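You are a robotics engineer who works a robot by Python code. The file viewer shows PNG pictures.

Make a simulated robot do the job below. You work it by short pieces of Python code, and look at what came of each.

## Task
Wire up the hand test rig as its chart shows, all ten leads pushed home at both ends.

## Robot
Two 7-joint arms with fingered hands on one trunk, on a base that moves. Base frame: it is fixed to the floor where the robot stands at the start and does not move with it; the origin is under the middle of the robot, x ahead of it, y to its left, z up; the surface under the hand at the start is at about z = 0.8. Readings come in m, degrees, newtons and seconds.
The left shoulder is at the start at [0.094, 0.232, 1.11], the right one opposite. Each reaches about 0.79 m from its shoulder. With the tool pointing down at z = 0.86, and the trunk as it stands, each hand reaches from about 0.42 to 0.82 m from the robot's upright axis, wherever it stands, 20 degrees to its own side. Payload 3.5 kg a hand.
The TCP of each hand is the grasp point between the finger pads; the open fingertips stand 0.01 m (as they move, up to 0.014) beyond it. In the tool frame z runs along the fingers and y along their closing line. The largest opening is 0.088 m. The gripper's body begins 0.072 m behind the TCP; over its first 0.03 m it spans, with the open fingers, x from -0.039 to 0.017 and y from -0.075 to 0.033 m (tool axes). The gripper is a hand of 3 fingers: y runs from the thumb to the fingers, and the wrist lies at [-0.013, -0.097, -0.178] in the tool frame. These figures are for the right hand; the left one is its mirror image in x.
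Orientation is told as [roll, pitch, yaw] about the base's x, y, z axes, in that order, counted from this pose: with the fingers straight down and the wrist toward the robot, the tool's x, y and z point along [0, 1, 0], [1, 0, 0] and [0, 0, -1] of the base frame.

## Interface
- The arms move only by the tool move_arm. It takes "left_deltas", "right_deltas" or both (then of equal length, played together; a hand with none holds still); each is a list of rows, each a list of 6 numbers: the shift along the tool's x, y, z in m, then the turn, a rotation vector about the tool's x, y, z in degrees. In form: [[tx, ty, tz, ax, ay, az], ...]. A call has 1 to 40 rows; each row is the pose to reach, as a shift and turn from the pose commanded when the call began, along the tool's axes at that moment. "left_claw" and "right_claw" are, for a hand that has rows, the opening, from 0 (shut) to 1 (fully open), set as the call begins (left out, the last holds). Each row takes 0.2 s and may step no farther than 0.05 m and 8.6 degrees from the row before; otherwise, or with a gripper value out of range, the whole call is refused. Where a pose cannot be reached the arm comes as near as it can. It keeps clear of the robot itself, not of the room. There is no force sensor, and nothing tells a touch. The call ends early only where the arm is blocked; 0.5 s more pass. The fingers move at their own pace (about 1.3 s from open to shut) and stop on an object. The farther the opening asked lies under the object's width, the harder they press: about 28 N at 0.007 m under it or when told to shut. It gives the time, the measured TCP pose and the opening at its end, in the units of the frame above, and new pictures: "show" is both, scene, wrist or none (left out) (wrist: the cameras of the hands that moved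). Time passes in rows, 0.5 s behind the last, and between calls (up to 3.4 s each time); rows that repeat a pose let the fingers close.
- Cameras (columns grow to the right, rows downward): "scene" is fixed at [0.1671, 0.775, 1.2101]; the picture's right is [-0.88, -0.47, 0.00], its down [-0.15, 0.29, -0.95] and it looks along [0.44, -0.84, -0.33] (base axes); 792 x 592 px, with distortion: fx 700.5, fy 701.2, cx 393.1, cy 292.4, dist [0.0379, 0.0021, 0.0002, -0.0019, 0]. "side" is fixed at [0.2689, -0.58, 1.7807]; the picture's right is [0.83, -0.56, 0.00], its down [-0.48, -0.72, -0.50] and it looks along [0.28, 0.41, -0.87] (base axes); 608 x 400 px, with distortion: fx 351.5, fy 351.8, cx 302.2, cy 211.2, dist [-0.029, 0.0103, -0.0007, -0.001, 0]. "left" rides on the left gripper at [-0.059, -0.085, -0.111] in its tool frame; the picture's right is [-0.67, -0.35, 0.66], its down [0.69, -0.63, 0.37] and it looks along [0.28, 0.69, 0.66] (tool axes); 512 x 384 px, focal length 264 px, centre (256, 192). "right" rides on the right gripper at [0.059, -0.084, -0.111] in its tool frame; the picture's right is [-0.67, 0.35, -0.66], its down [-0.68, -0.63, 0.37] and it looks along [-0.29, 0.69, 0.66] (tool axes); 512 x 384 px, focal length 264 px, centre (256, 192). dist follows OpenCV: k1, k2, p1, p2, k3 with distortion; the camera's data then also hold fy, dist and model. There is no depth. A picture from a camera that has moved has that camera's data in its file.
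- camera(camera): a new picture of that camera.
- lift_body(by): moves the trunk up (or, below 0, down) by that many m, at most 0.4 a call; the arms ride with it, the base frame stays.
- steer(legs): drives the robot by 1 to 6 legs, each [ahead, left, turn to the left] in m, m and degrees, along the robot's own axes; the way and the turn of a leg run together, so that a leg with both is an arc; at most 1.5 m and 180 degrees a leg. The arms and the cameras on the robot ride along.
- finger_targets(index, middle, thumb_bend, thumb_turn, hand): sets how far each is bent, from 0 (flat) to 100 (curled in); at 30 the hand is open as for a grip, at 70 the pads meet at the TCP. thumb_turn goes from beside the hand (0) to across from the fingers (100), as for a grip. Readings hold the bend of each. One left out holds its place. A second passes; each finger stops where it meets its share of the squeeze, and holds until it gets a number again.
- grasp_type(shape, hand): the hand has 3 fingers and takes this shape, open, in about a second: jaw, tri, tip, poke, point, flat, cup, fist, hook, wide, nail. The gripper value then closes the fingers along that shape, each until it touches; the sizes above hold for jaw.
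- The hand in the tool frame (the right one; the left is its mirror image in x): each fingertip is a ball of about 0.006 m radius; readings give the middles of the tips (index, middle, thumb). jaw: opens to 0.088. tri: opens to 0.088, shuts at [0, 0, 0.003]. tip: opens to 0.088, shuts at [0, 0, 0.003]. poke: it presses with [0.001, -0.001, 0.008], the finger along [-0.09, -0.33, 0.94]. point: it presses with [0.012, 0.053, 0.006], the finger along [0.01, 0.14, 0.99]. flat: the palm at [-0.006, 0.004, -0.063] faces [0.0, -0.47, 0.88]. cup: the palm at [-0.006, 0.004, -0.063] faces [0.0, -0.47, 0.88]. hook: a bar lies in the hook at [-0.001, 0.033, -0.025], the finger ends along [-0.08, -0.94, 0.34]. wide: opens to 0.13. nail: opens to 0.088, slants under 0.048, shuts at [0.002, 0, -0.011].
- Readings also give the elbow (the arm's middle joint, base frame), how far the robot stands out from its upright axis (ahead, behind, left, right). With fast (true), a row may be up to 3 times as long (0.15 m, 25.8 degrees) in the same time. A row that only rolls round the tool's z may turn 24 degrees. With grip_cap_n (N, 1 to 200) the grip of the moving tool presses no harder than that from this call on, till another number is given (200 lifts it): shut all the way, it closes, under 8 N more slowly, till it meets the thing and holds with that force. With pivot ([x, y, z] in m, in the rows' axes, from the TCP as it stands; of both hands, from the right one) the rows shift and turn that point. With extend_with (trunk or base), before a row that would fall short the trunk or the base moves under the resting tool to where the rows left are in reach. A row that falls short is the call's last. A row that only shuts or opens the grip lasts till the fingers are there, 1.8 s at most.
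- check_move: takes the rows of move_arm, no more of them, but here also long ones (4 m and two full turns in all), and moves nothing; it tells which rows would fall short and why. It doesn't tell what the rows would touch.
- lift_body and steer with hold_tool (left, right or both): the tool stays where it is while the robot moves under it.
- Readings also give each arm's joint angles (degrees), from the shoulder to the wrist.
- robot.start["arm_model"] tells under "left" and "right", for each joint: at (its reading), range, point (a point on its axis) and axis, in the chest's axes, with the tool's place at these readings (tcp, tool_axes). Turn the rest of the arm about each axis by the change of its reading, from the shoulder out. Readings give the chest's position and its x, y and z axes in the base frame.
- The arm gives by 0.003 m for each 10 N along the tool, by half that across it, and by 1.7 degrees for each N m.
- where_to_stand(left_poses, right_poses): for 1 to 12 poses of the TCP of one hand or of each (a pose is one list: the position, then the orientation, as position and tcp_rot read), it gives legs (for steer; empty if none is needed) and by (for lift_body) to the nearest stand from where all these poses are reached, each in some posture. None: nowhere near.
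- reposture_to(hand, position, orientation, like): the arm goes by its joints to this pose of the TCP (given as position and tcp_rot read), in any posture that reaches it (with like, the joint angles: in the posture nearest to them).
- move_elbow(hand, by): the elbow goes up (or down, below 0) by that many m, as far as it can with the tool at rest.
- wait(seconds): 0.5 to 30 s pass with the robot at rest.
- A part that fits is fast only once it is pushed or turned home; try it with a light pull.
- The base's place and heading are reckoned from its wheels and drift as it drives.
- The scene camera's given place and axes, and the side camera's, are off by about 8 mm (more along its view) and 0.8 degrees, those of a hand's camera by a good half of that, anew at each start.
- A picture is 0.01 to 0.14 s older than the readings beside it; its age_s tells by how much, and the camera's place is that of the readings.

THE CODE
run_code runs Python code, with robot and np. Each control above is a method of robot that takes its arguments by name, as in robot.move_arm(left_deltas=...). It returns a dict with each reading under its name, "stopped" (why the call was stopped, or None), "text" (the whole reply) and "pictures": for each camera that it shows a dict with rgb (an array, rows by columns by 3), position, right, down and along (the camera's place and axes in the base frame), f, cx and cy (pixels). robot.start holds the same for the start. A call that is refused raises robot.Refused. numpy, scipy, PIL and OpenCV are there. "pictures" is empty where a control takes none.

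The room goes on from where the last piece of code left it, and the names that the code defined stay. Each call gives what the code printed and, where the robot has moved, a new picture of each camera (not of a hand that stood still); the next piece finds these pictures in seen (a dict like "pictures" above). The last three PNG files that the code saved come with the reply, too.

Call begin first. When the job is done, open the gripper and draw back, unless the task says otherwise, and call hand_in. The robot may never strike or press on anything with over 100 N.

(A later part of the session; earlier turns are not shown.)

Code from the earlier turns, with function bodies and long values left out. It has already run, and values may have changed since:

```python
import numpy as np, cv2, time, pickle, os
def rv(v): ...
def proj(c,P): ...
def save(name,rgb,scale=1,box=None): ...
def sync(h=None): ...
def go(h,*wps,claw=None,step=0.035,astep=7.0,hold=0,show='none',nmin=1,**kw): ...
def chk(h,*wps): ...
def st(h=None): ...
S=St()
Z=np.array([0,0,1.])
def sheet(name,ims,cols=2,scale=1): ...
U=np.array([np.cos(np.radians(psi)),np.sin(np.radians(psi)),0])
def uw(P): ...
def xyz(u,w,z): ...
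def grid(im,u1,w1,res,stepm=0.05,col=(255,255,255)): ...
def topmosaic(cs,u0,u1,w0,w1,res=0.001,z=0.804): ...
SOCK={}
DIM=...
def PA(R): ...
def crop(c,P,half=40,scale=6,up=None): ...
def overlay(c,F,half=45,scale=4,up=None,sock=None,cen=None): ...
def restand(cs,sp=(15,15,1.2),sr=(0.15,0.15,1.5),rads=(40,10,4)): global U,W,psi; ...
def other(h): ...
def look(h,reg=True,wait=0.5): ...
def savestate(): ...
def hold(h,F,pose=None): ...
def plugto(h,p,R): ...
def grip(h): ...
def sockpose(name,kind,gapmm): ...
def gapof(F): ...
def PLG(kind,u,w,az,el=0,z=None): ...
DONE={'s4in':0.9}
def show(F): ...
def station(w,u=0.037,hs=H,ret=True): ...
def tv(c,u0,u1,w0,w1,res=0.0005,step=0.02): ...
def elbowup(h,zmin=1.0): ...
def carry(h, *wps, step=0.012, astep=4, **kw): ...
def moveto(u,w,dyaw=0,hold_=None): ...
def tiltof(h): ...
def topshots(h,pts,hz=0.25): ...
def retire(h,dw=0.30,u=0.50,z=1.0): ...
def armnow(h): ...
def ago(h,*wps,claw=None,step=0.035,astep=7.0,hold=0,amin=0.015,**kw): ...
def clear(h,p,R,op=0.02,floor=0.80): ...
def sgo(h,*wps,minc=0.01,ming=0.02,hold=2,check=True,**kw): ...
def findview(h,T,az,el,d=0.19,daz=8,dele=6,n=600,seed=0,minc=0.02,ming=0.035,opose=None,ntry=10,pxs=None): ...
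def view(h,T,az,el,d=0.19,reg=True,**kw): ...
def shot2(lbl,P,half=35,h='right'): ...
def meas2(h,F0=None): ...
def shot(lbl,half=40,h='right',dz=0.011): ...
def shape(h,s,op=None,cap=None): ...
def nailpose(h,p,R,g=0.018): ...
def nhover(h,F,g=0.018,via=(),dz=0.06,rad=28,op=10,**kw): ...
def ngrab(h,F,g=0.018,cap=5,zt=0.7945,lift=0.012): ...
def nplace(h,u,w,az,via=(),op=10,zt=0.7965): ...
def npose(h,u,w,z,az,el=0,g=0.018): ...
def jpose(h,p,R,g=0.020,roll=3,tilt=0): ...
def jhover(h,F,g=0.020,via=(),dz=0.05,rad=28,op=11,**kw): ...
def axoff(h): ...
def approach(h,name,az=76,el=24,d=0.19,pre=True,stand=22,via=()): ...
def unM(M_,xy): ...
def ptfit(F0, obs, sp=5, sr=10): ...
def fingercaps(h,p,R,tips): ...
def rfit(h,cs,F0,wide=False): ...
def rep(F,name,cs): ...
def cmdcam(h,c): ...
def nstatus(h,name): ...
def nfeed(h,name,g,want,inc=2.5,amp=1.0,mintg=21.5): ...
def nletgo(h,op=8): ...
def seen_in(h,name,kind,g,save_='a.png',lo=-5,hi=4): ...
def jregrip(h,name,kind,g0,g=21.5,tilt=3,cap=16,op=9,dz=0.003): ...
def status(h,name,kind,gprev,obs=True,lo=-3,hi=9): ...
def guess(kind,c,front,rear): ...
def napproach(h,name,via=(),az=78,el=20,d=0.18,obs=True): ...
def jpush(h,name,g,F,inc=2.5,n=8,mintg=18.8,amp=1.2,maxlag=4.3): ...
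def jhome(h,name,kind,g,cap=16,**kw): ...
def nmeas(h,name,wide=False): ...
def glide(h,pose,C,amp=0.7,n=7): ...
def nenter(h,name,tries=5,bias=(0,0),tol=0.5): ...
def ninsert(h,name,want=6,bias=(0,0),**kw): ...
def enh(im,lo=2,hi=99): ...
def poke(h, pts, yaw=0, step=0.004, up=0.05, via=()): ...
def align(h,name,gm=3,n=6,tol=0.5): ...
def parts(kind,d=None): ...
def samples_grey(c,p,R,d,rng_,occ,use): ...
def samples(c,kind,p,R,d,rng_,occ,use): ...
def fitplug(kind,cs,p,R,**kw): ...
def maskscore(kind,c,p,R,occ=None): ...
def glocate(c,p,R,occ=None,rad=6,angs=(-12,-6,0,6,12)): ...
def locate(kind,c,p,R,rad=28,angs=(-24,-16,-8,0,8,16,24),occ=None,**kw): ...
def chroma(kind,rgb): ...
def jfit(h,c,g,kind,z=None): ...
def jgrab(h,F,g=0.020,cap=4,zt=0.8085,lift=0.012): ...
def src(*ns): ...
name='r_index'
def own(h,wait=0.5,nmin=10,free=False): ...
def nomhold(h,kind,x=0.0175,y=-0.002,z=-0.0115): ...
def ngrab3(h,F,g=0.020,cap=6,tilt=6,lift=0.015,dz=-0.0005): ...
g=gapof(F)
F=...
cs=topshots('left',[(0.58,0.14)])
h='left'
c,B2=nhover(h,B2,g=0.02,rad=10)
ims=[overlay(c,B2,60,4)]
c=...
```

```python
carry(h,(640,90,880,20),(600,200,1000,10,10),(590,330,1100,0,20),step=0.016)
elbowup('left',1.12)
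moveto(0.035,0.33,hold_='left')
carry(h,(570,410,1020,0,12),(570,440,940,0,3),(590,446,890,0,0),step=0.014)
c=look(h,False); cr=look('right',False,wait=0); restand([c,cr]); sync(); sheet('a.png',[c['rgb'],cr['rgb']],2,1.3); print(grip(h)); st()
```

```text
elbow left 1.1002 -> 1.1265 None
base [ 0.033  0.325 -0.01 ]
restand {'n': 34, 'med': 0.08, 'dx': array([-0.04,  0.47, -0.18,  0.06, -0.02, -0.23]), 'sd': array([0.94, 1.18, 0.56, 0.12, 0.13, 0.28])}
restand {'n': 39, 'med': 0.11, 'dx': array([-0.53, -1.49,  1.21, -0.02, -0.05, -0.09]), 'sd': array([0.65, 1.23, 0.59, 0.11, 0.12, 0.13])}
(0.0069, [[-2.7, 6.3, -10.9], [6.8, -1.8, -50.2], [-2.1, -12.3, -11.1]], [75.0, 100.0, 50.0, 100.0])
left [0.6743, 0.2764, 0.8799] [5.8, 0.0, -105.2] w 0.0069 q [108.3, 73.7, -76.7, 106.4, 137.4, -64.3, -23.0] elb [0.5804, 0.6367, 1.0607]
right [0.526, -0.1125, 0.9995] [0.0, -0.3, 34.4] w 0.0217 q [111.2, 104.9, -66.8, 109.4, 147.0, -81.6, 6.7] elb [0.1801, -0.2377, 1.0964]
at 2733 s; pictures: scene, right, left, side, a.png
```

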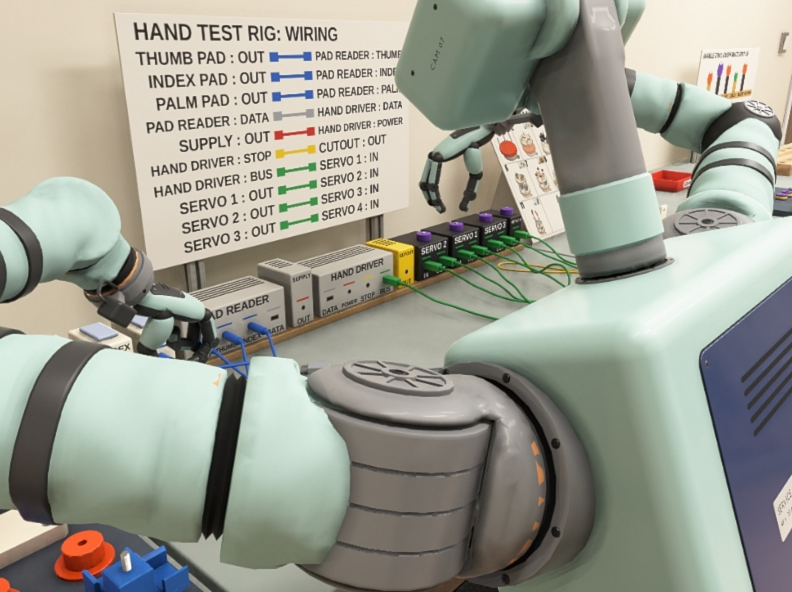

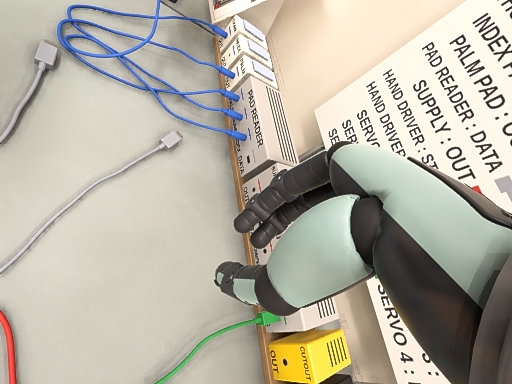

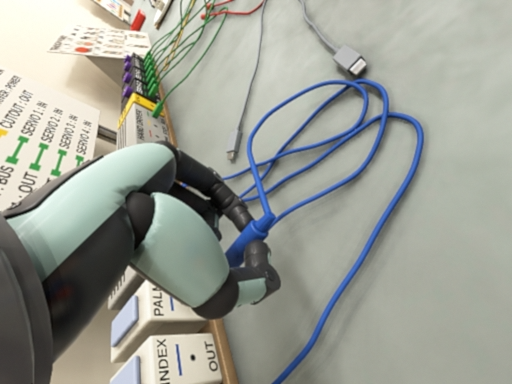

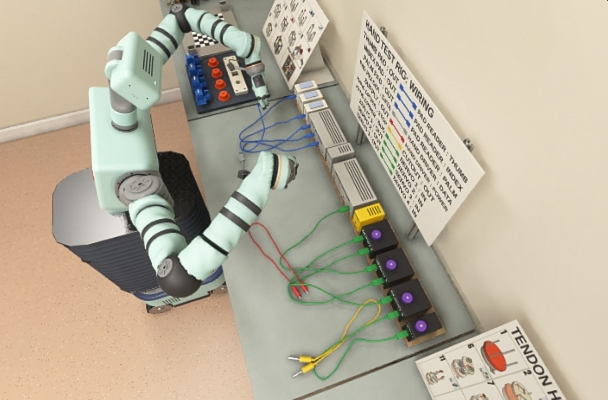

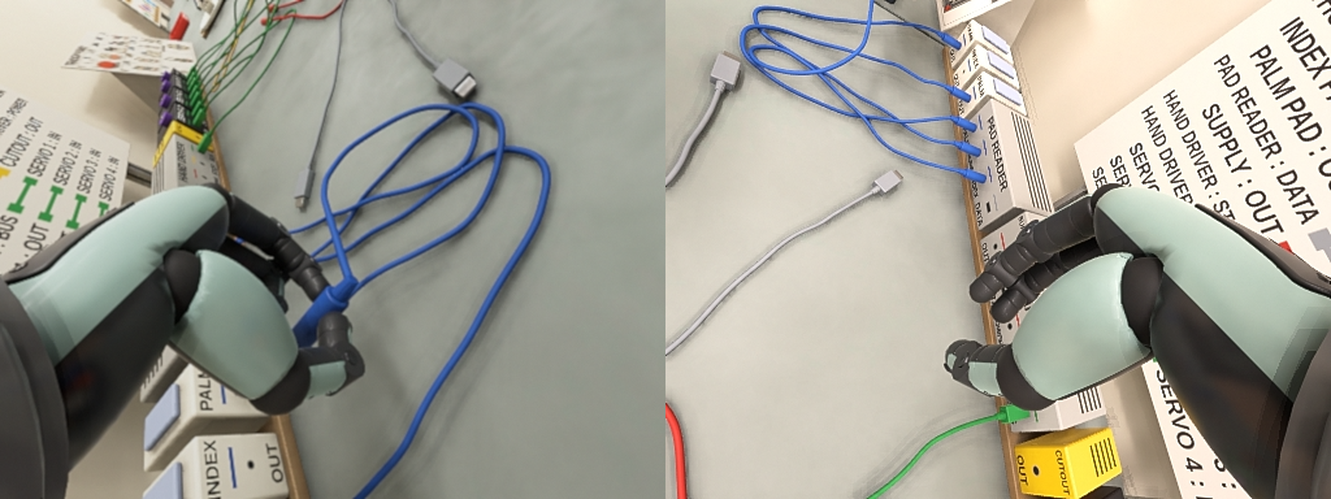

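```python
code='''
def nready(h,name,via=(),az=76,el=22,d=0.19,stand=34):
    kind=S.held[h]['kind']; L=DIM[kind][3]; sg=1 if h=='right' else -1; s_=SOCK[name]; o=other(h)
    carry(h,*via,(s_[0]*1000-L-stand-15,s_[1]*1000,850,0),(s_[0]*1000-L-stand,s_[1]*1000,s_[2]*1000,0),step=0.012,astep=4,hold=0)
    elbowup(h,0.97); t=chk(h,plugto(h,*sockpose(name,kind,-4)))
    if 'every row' not in t: raise RuntimeError(t[:400])
    T=xyz(*s_)-U*(L/2000+0.016)
    for k,(dd,de) in enumerate(((1,0),(1.08,3),(1.2,6))):
        try: wps=findview(o,T,sg*az,el+de,d*dd,daz=4,dele=4,n=2000,seed=k,opose=plugto(h,*sockpose(name,kind,8)),ming=0.027); break
        except RuntimeError as e:
            if k==2: raise
    ago(o,*wps,hold=1); F,cs=nmeas(h,name); print('obs',(uw(cs[1]['position'])*1000).round(0),'tilt %.1f'%tiltof(h),(S.held[h]['p']*1000).round(1),grip(h)[0]); big(F,cs,name); return F,cs
def big(F,cs,name,f='a.png'): sheet(f,[overlay(cs[1],F,45,7,Z,SOCK[name]),overlay(cs[0],F,63,5,Z)],2)
def nclose(h,name,gms=(20,10,5,3)):
    kind=S.held[h]['kind']; L=DIM[kind][3]
    for gm in gms:
        go(h,plugto(h,*sockpose(name,kind,L+gm)),step=0.005,astep=2,hold=1); F,cs=nmeas(h,name)
    print('tilt %.1f'%tiltof(h),(S.held[h]['p']*1000).round(1),grip(h)[0]); big(F,cs,name); return F,cs
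'''
open('lib56.py','w').write(code); exec(code)
name='index'; S.roll=6
F,cs=nready(h,name)
```

```text
reg [35, 64] n 108 inl 65 tip [-30.94   4.31   0.83] ang [4.7 0.6 6. ] voff [0.2 0.2]
obs [641. 235. 938.] tilt 6.0 [17.9 -3.4 -8.6] 0.0061
at 2742 s; pictures: scene, right, left, side, a.png
```

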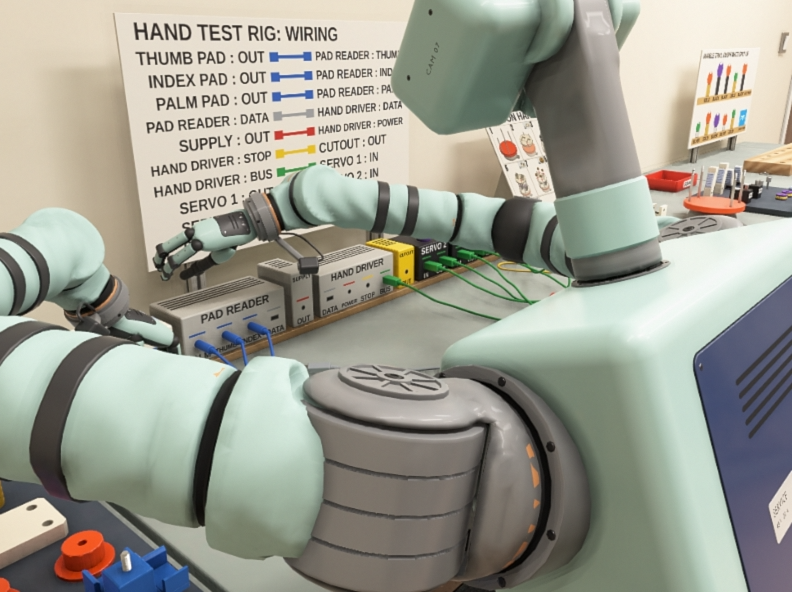

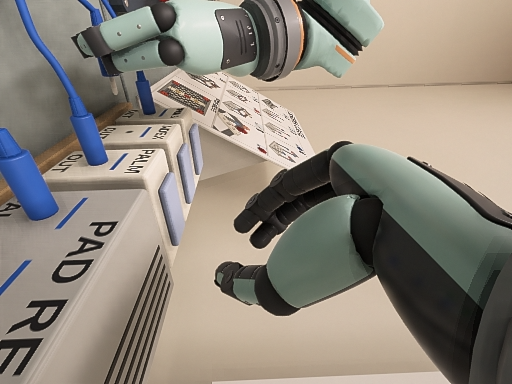

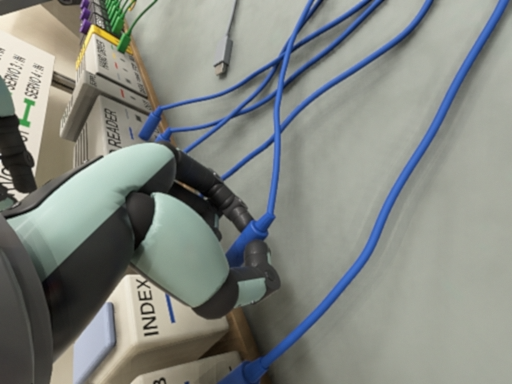

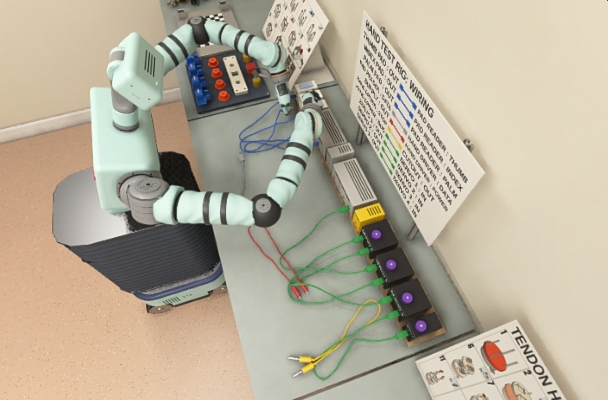

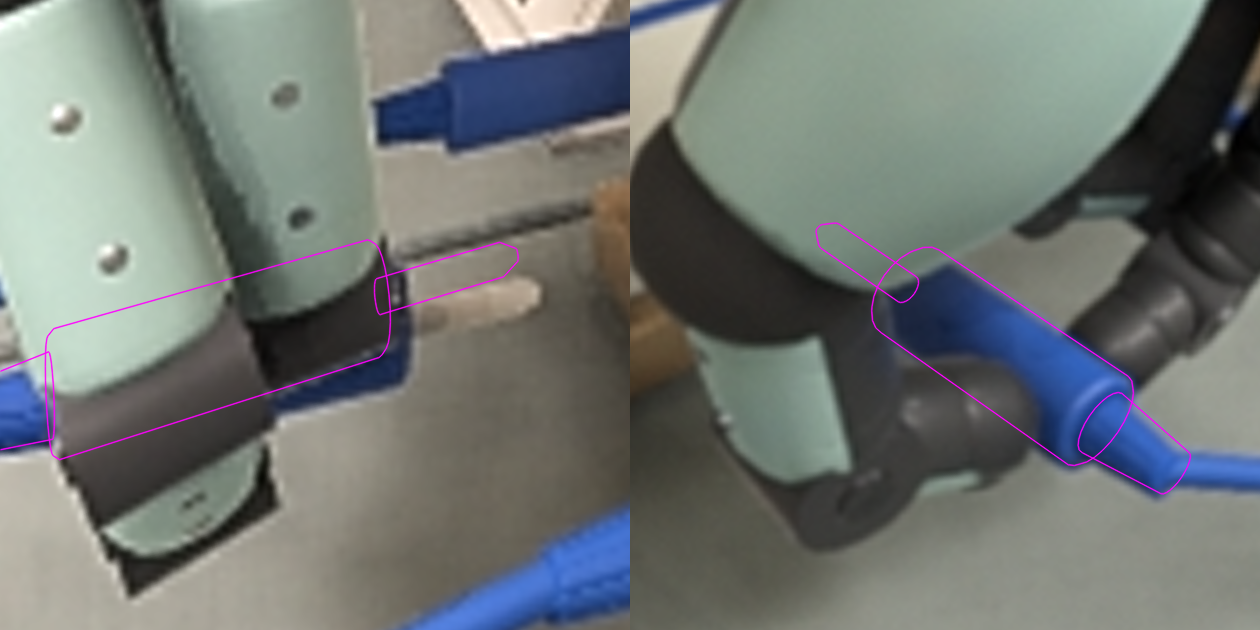

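```python
code='''
def unbig(F,c,k,xy):
    half,scale=((45,7),(63,5))[k]; im,M_=crop(c,F['p']-F['R'][:,0]*0.006,half,scale,Z); return np.linalg.solve(M_[:,:2],np.array(xy,float)-[630*k,0]-M_[:,2])
def seedfit(h,name,F,cs,tip):
    kind=F['kind']; L=DIM[kind][3]; rear=proj(cs[0],F['p']-F['R'][:,0]*DIM[kind][0]/1000)[0]; fr=proj(cs[0],F['p'])[0]
    F1=ptfit(F,[(cs[1],unbig(F,cs[1],0,tip),L),(cs[0],rear,-DIM[kind][0]),(cs[0],fr,0)],sp=3,sr=5)
    F1['R']=F1['R']@rv([PA(F['R'])[2],0,0]); F2=rfit(h,cs,F1); hold(h,F2); rep(F2,name,cs); print('tilt %.1f'%tiltof(h),(S.held[h]['p']*1000).round(1)); big(F2,cs,name); return F2
'''
open('lib57.py','w').write(code); exec(code)
F=seedfit(h,name,F,cs,(541,292))
```

```text
res px [ 0.5  0.2 -0.3  0.3  0.7 -0.5]
 reg [35, 64] n 124 inl 76 tip [-29.54   1.65  -2.78] ang [ 2.5 -2.4  6. ] voff [0.5 0.4]
tilt 8.7 [19.  -1.  -5.8]
at 2742 s; pictures: a.png
```

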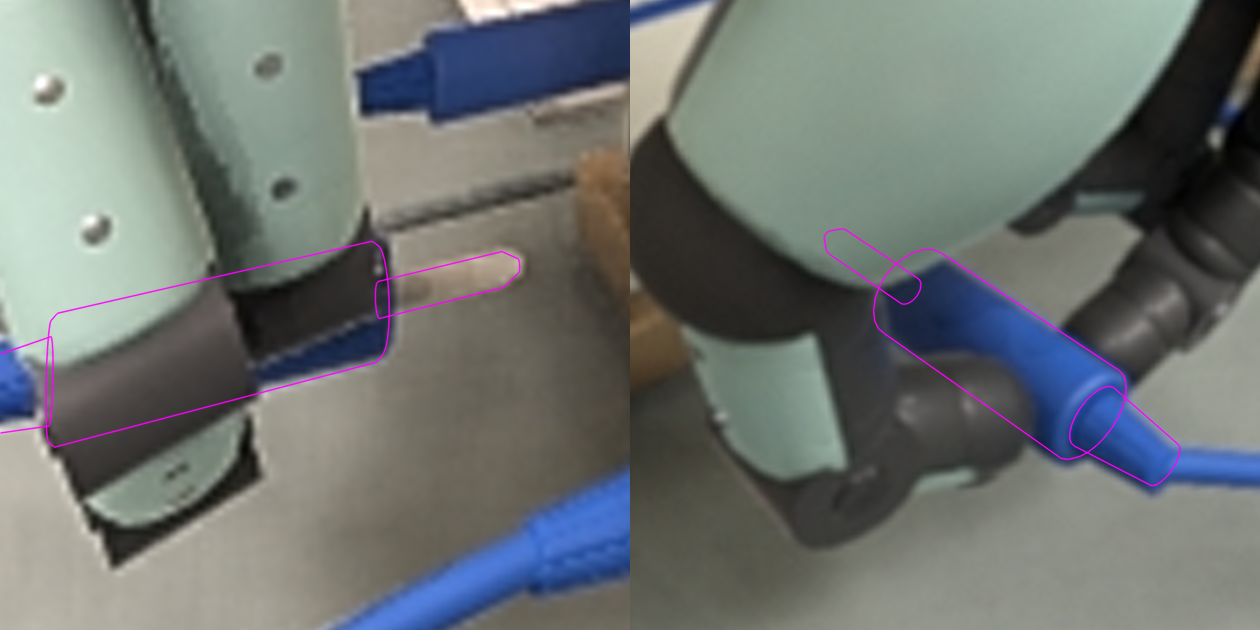

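```python
F,cs=nclose(h,name)
```

```text
reg [31, 67] n 121 inl 84 tip [-20.64   0.18  -0.51] ang [-0.1 -0.2  5.8] voff [0.5 0.5]
 reg [35, 66] n 117 inl 71 tip [-10.37  -1.18  -0.54] ang [-2.  -0.2  6.1] voff [0.5 0.5]
 reg [43, 66] n 115 inl 80 tip [-5.26 -0.8  -0.3 ] ang [-0.8 -0.5  5.8] voff [0.2 0.1]
 reg [46, 61] n 111 inl 76 tip [-3.09  0.25 -0.4 ] ang [-0.1 -0.5  6. ] voff [0.2 0.2]
tilt 9.9 [18.2 -0.7 -6. ] 0.0067
at 2747 s; pictures: scene, left, side, a.png
```

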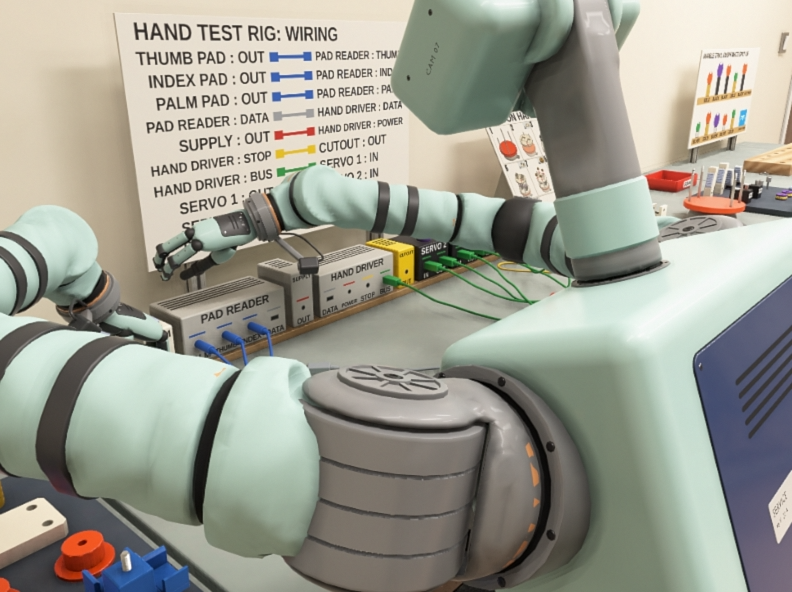

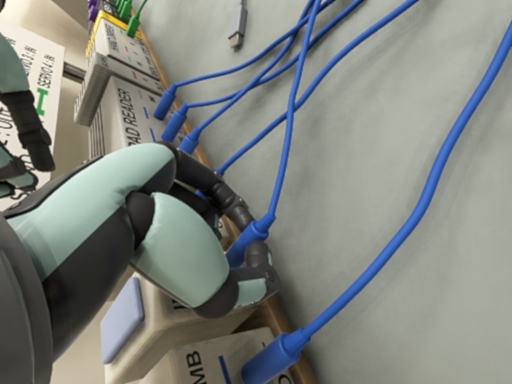

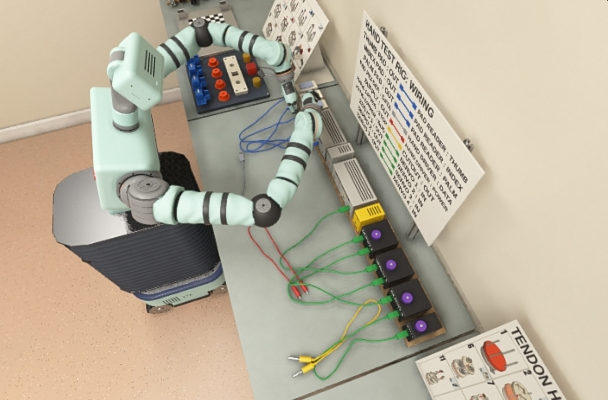

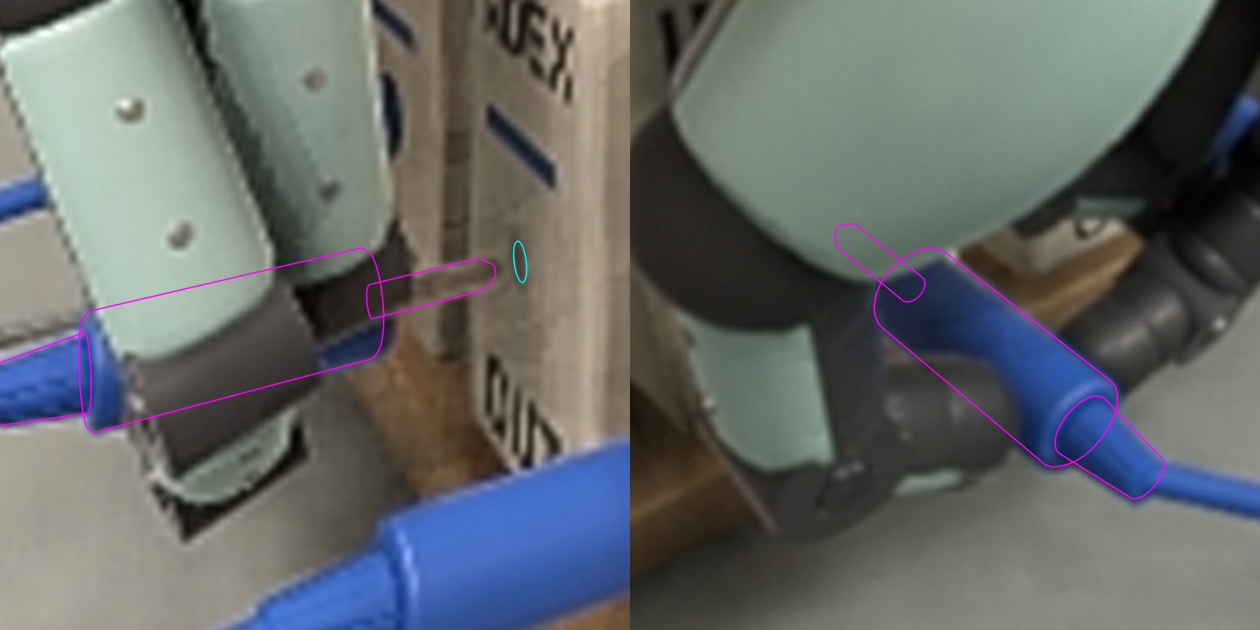

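```python
r=nenter(h,name,bias=(-0.3,0.2))
if r is not None:
    g,F,cs=nfeed(h,name,r[0],6); print(g)
else: F,cs=nmeas(h,name)
big(F,cs,name)
```

```text
reg [45, 62] n 120 inl 83 tip [-2.37 -0.7   0.34] ang [-0.2 -0.1  5.7] voff [0.3 0.3]
 tcp gap 28.2 e [ 0.9 -0.3  0. ] | plug gap 12.2 tip [ 1.78 -0.79  0.22] ang [-0.2 -0.9  5.7] inl 77 inhand [17.3 -0.6 -6. ] w 0.0067
 tcp gap 26.1 e [-0.4 -0.4  0. ] | plug gap 10.5 tip [ 3.5  -0.86  0.36] ang [ 0.9 -1.6  6. ] inl 79 inhand [17.  -0.8 -6.3] w 0.0072
 tcp gap 23.8 e [-0.2  0.5 -0.3] | plug gap 8.1 tip [ 5.91 -0.75  0.32] ang [ 0.3 -1.4  6. ] inl 73 inhand [17.1 -0.6 -6.4] w 0.0072
 tcp gap 22.2 e [-0.7 -0.3 -0.3] | plug gap 7.0 tip [ 7.   -0.65  0.28] ang [ 0.6 -0.5  5.9] inl 74 inhand [16.6 -0.9 -6.6] w 0.0071
7.0
at 2758 s; pictures: scene, left, side, a.png
```

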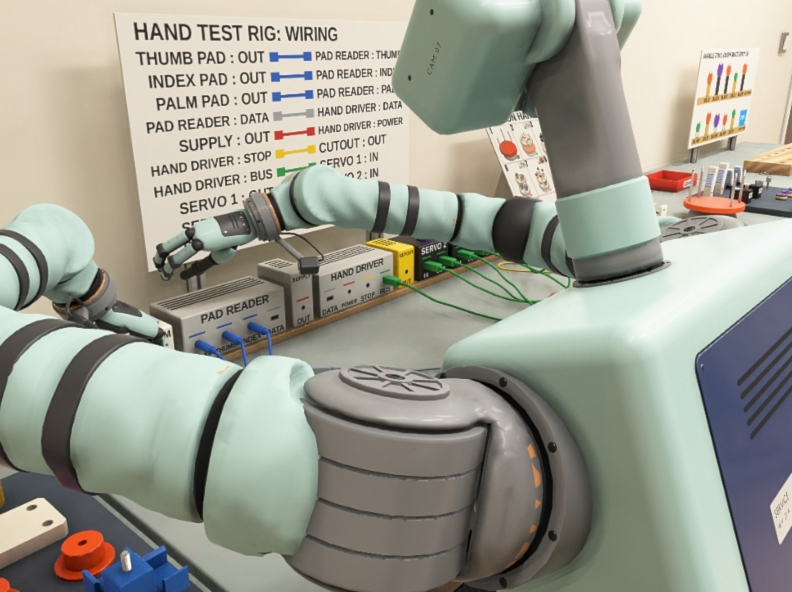

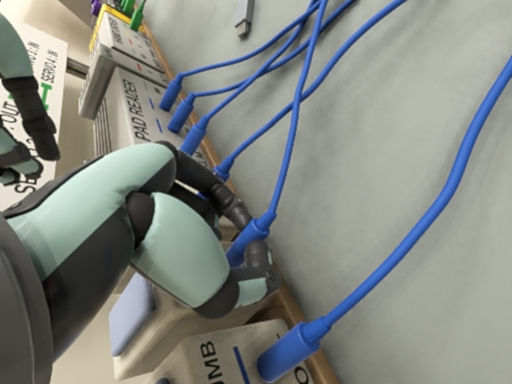

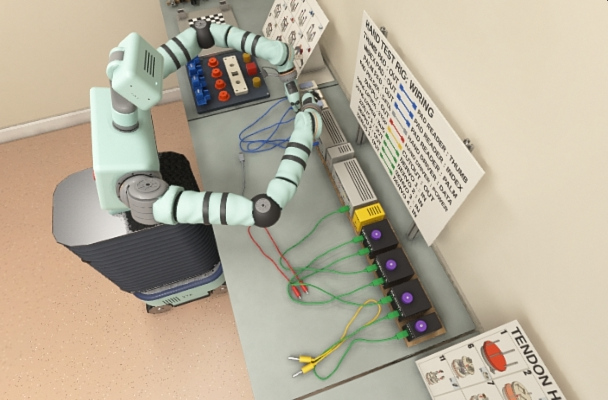

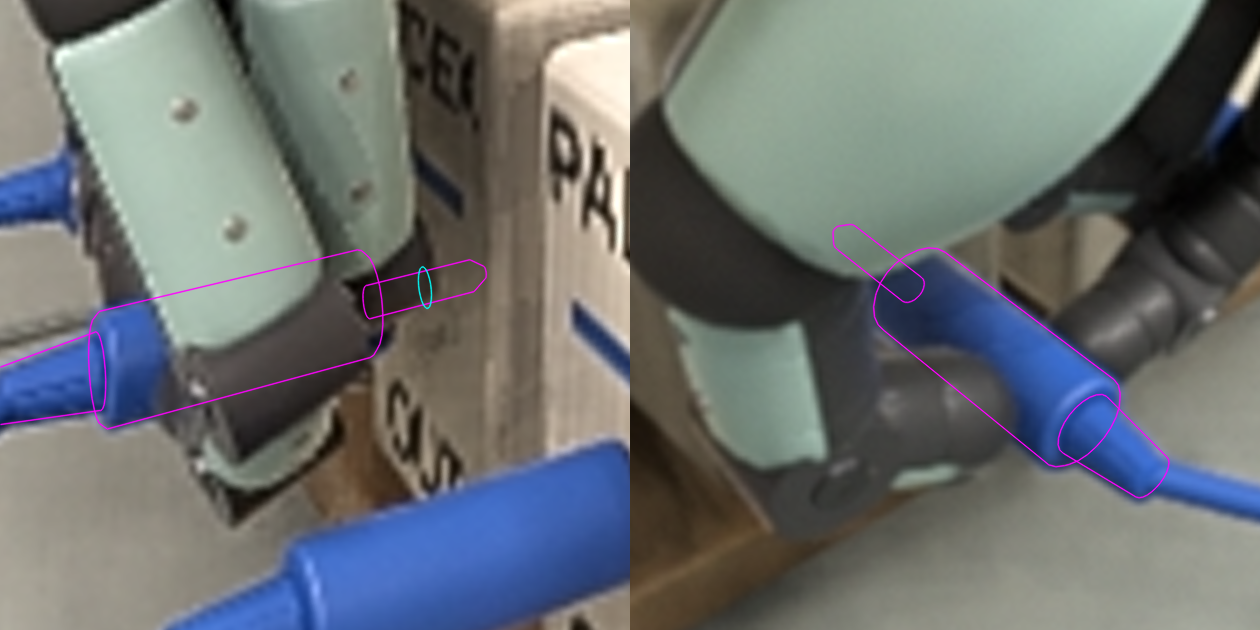

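```python
S.roll=0
nletgo(h); F,cs=seen_in(h,name,'blue',round(g),save_='b.png'); g=gapof(F)
if F['inl']>=50 and g<=11: F,cs=jhome(h,name,'blue',g)
print(DONE); savestate()
```

```text
SEEN index front [709.  445.9 839.3] ang [ 1.3  0.4 -0. ] n 141 med 0.09 q  gap 5.8 tip [8.16 0.15 0.19] [58, 28]
 regrip e (array([ 0.5, -0.7,  0.5]), array([ 0.01, -0.05, -0.02]))
 tcp gap 28.4 lag [-1.1 -0.4 -0.2] | plug gap 6.9 off [-0.5  0.7] ang [-0.2 -0.3 -0. ] n 81 w 0.0081 reg [26, 53]
 tcp gap 27.5 lag [-2.7 -0.4  0.8] | plug gap 6.7 off [-0.8  0.8] ang [-0.3 -1.9 -0. ] n 82 w 0.0081 reg [21, 51]
 tcp gap 26.1 lag [-3.8  0.1  0.2] | plug gap 5.6 off [-0.6  0.6] ang [-1.1 -1.7 -0. ] n 84 w 0.0092 reg [24, 46]
 tcp gap 23.1 lag [-3.3 -0.1 -0.2] | plug gap 2.0 off [-0.5  0.6] ang [-1.1 -0.8 -0. ] n 80 w 0.008 reg [21, 42]
 tcp gap 21.5 lag [-4.2 -0.1  0.3] | plug gap 1.2 off [-0.6  0.6] ang [-1. -1. -0.] n 81 w 0.0079 reg [26, 45]
 tcp gap 20.8 lag [-4.7 -0.2  0.5] | plug gap 1.3 off [-0.6  0.7] ang [-0.8 -0.6 -0. ] n 83 w 0.0075 reg [26, 46]
 tcp gap 19.9 lag [-4.4 -0.3  0.4] | plug gap 1.2 off [-0.6  0.7] ang [-0.9  0.   0. ] n 88 w 0.0072 reg [20, 42]
SEEN index front [714.2 446.  839.7] ang [ 0.3 -0.1  0. ] n 186 med 0.10 q  gap 0.6 tip [13.35  0.07  0.44] [58, 17]
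{'s4in': 0.4, 's3out': 0.5, 's3in': 0.6, 's2out': 0.1, 's1out': 0.6, 's2in': 0.5, 'thumb': 0.8, 'r_thumb': 0.6, 'r_palm': 0.7, 'palm': 0.6, 's1in': 0.5, 'bus': 0.5, 'r_index': 0.4, 'index': 0.6}
at 2795 s; pictures: scene, left, side, b.png, a.png
```

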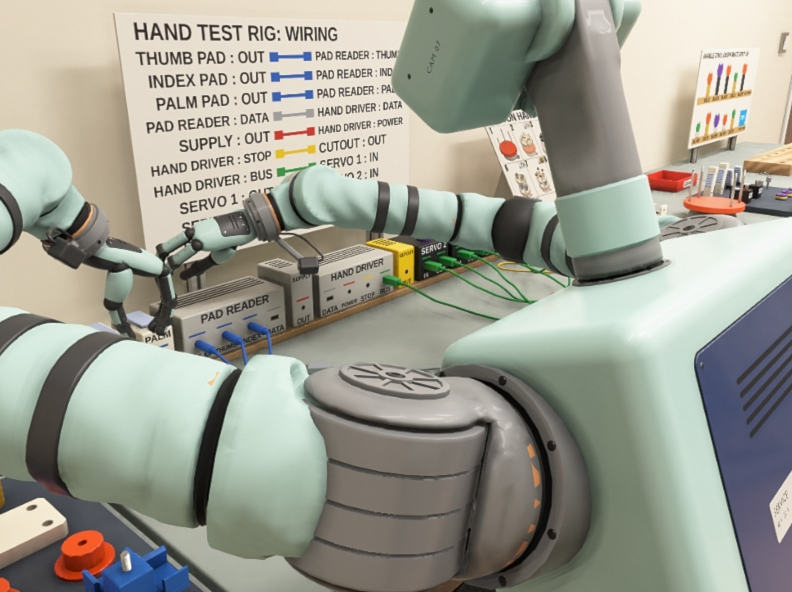

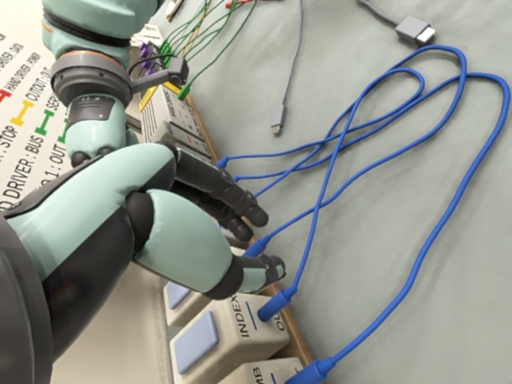

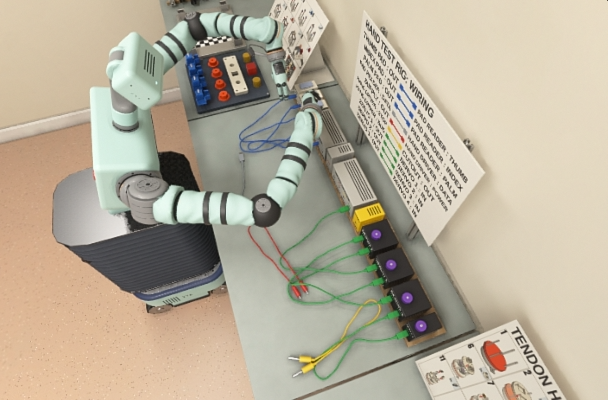

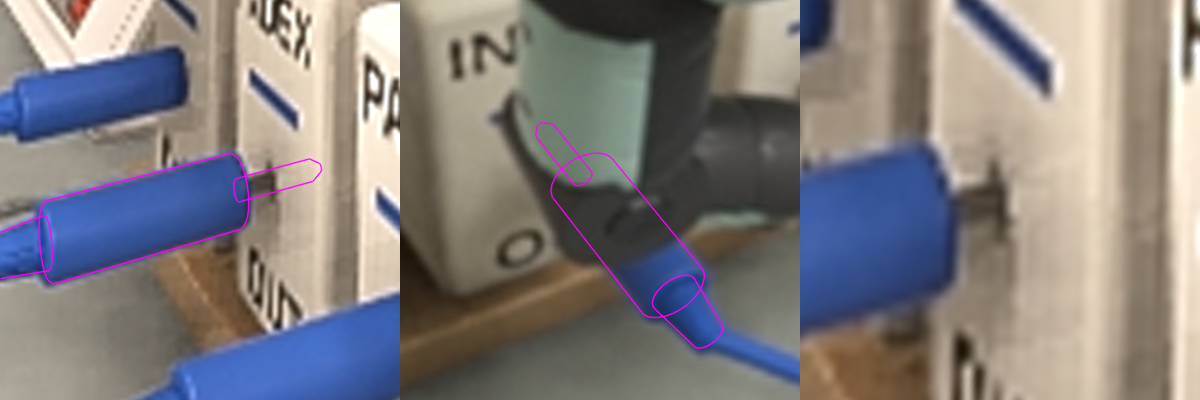

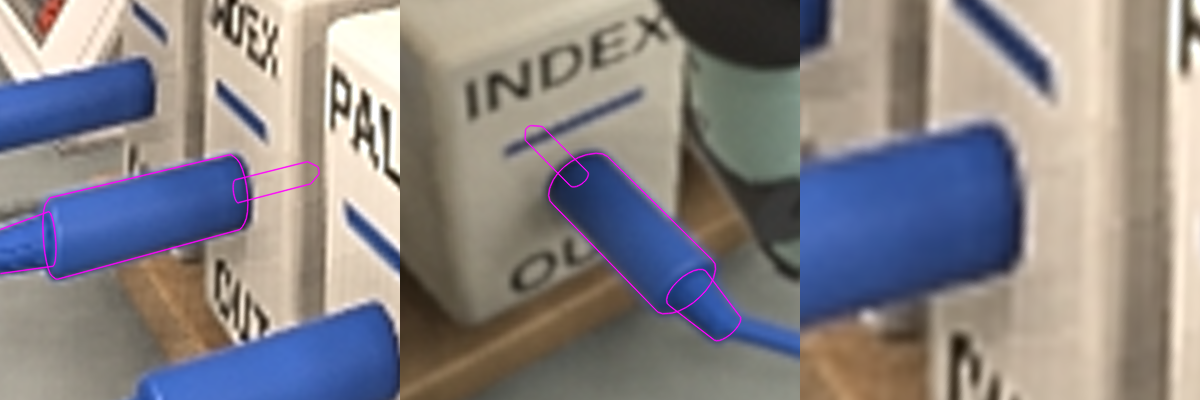

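```python
retire('right',0.27); retire('left',0.27); elbowup('left',1.08)
_=station(0.07,0.035,ret=False)
retire('right',0.27)
cs=topshots('left',[(0.56,0.24),(0.48,0.20)])+topshots('right',[(0.5,-0.08)])
print([c['reg']['n'] for c in cs])
im=topmosaic(cs,0.33,0.72,-0.26,0.40,0.0006); save('a.png',grid(im,0.72,0.40,0.0006,0.02)); sheet('b.png',[c['rgb'] for c in cs],3)
```

```text
base [ 0.031  0.073 -0.77 ]
restand {'n': 148, 'med': 0.1, 'dx': array([ 0.59,  1.49,  0.22, -0.04,  0.  ,  0.24]), 'sd': array([0.31, 0.19, 0.34, 0.02, 0.09, 0.03])}
restand {'n': 142, 'med': 0.08, 'dx': array([ 0.94, -0.31,  0.61,  0.04,  0.04,  0.28]), 'sd': array([0.31, 0.19, 0.35, 0.02, 0.09, 0.03])}
[118, 114, 117]
at 2817 s; pictures: scene, right, left, side, a.png, b.png
```

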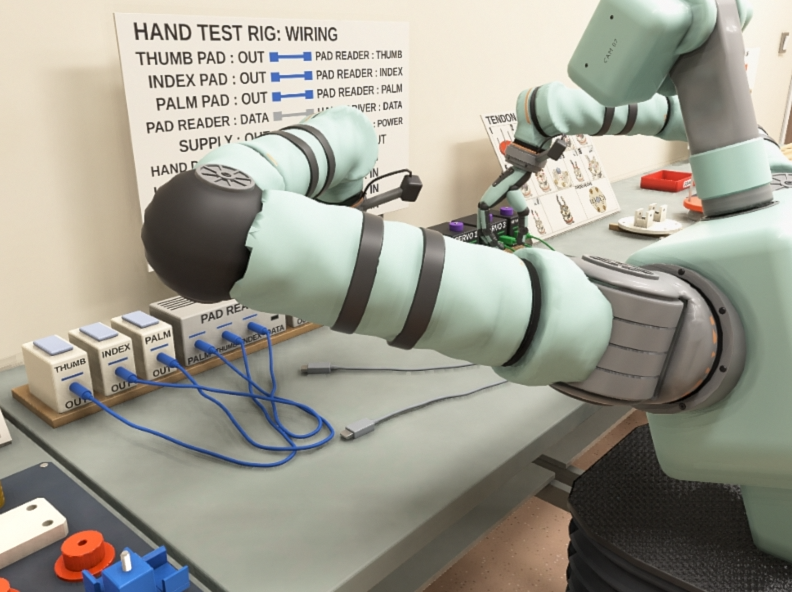

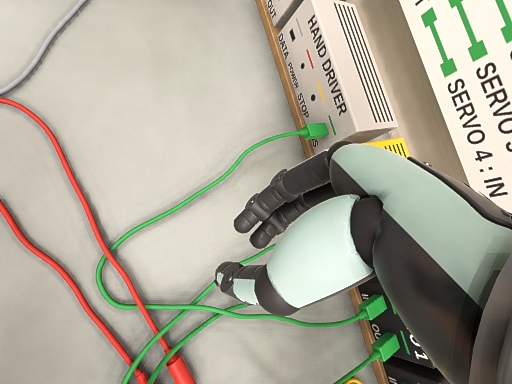

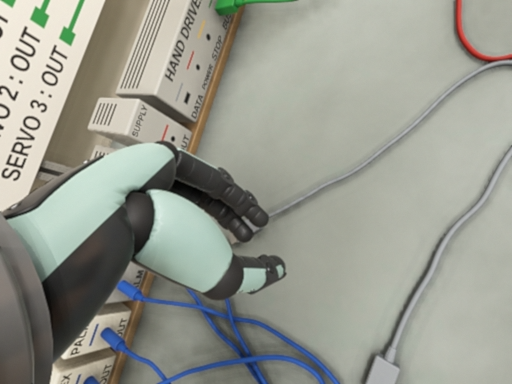

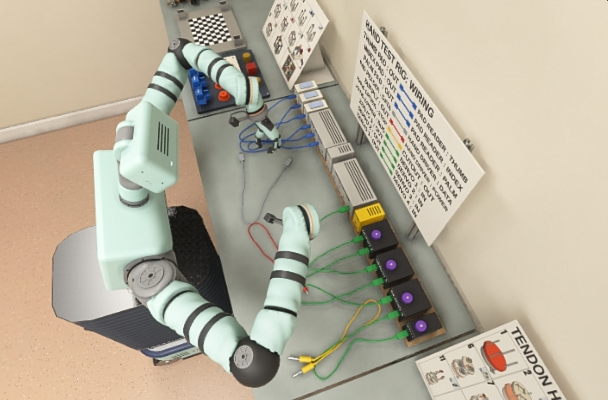

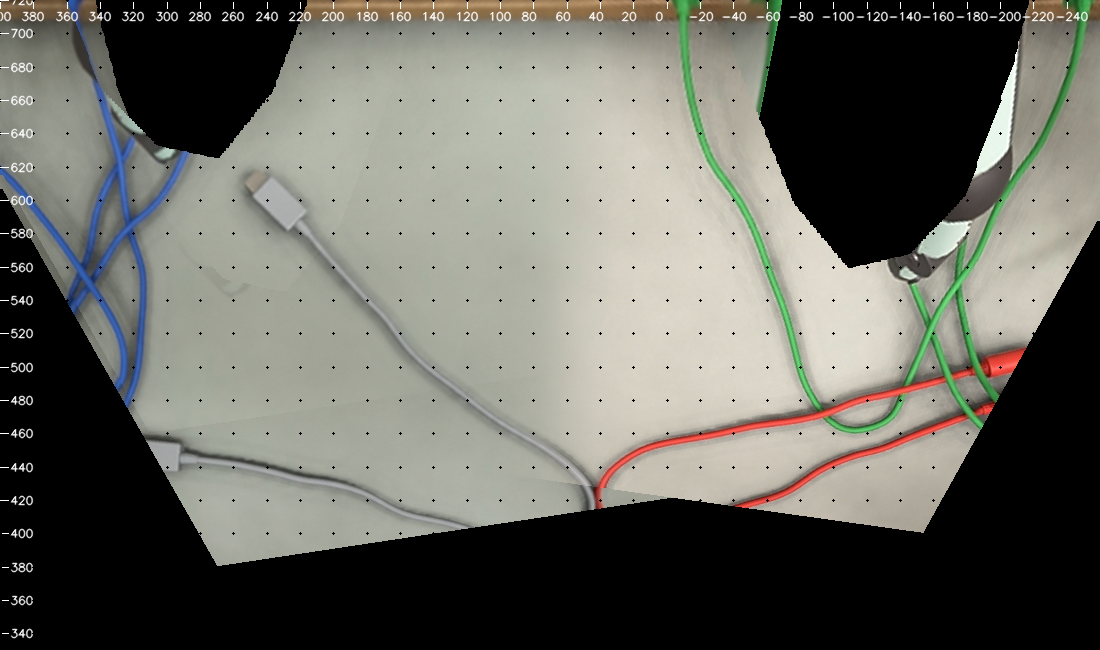

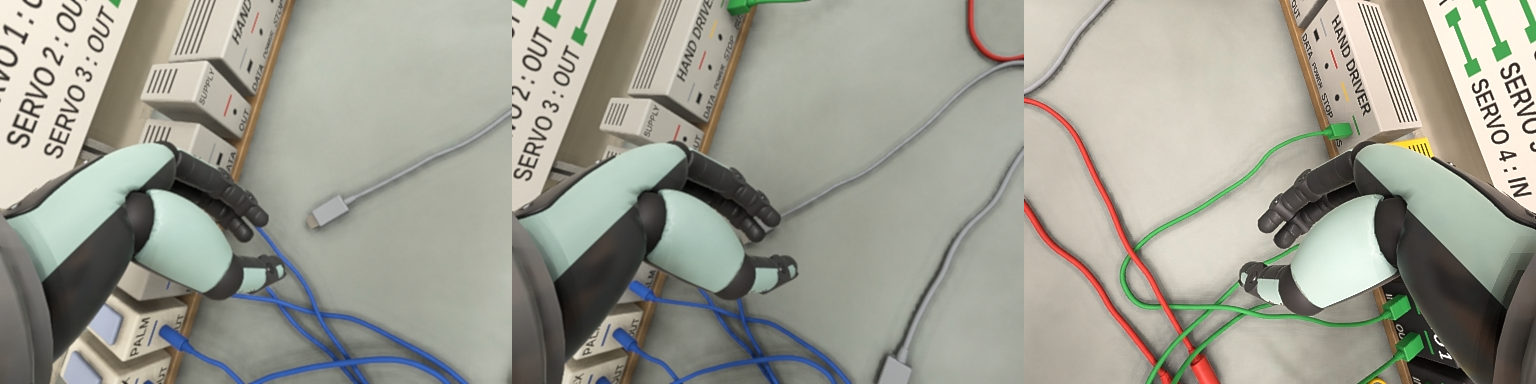

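```python
h='left'; retire('right',0.27)
c=cs[0]; G1=PLG('grey',607,243,45); G1=locate('grey',c,G1['p'],G1['R'],20); print(show(G1))
c,G1=jhover(h,G1,g=0.022,rad=15); ims=[overlay(c,G1,60,4)]
if G1['n']>50:
    c,Fb=jgrab(h,G1,g=0.022,cap=6); ims.append(overlay(c,Fb,60,4))
sheet('a.png',ims,2); st(h)
```

```text
front [607.2 243.6 804.6] ang [45.7 -0.2  0.1] n 138 med 0.14 q 1.02
jhover front [607.4 243.7 804.6] ang [45.8 -0.1 -0.3] n 139 med 0.19 q 0.86 reg 137
jheld front [606.2 245.8 814. ] ang [42.5  3.8  0. ] n 102 med 0.27 q  [22.6 -2.4  5.1] (0.0089, [[-5.0, 8.3, 4.0], [10.9, 10.2, 2.6], [1.1, -16.2, 3.4]], [67.0, 66.0, 62.0, 100.0])
left [0.6331, 0.0621, 0.8178] [-0.1, -3.2, -59.9] w 0.0089 q [92.9, 80.7, -70.7, 119.5, 92.3, -52.7, 37.8] elb [0.4927, 0.4354, 1.025]
at 2827 s; pictures: scene, right, left, side, a.png
```

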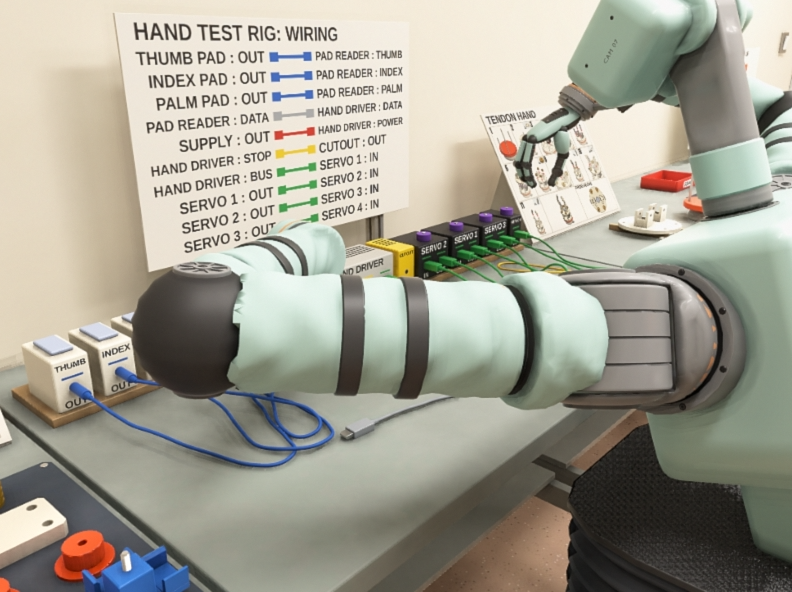

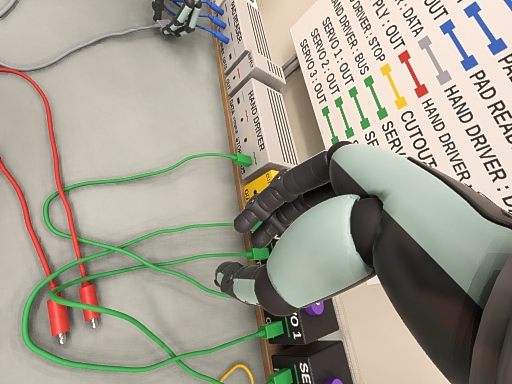

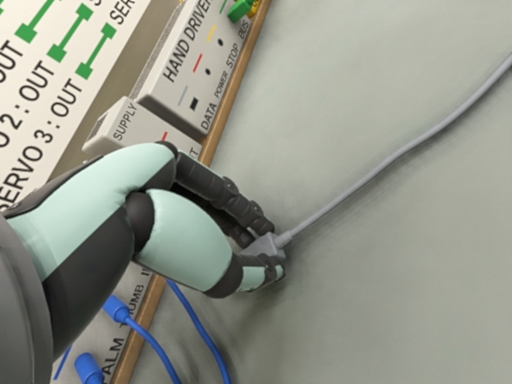

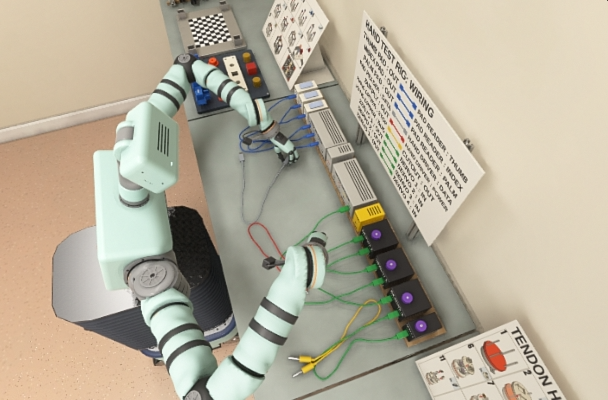

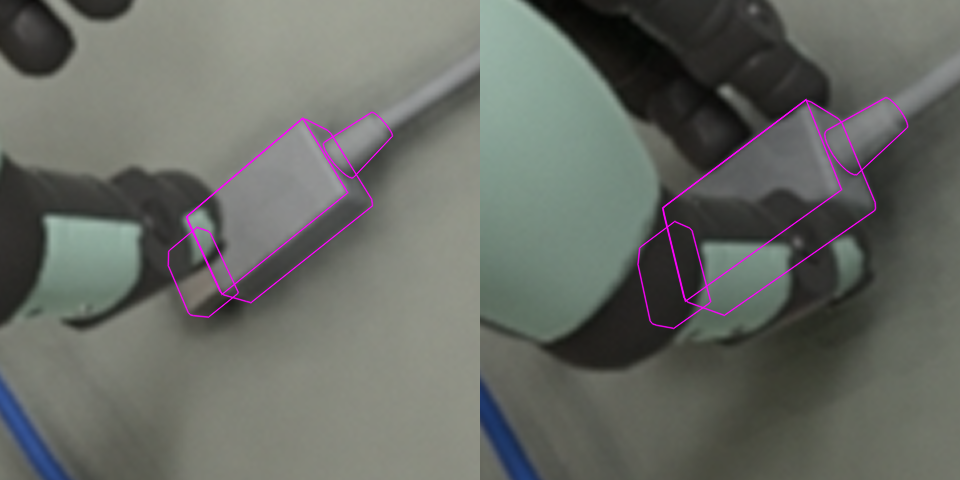

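```python
name='d_data'
F,cs=nready(h,name,via=[(610,235,850,40),(630,150,855,15)],stand=30)
```

```text
reg [21, 102] n 172 inl 100 tip [-28.89  -1.72  -1.69] ang [-2.5 -2.3 -1.8] voff [0.1 0.1]
obs [ 645. -109.  939.] tilt -1.2 [22.7 -1.5  6.8] 0.0051
at 2838 s; pictures: scene, right, left, side, a.png
```

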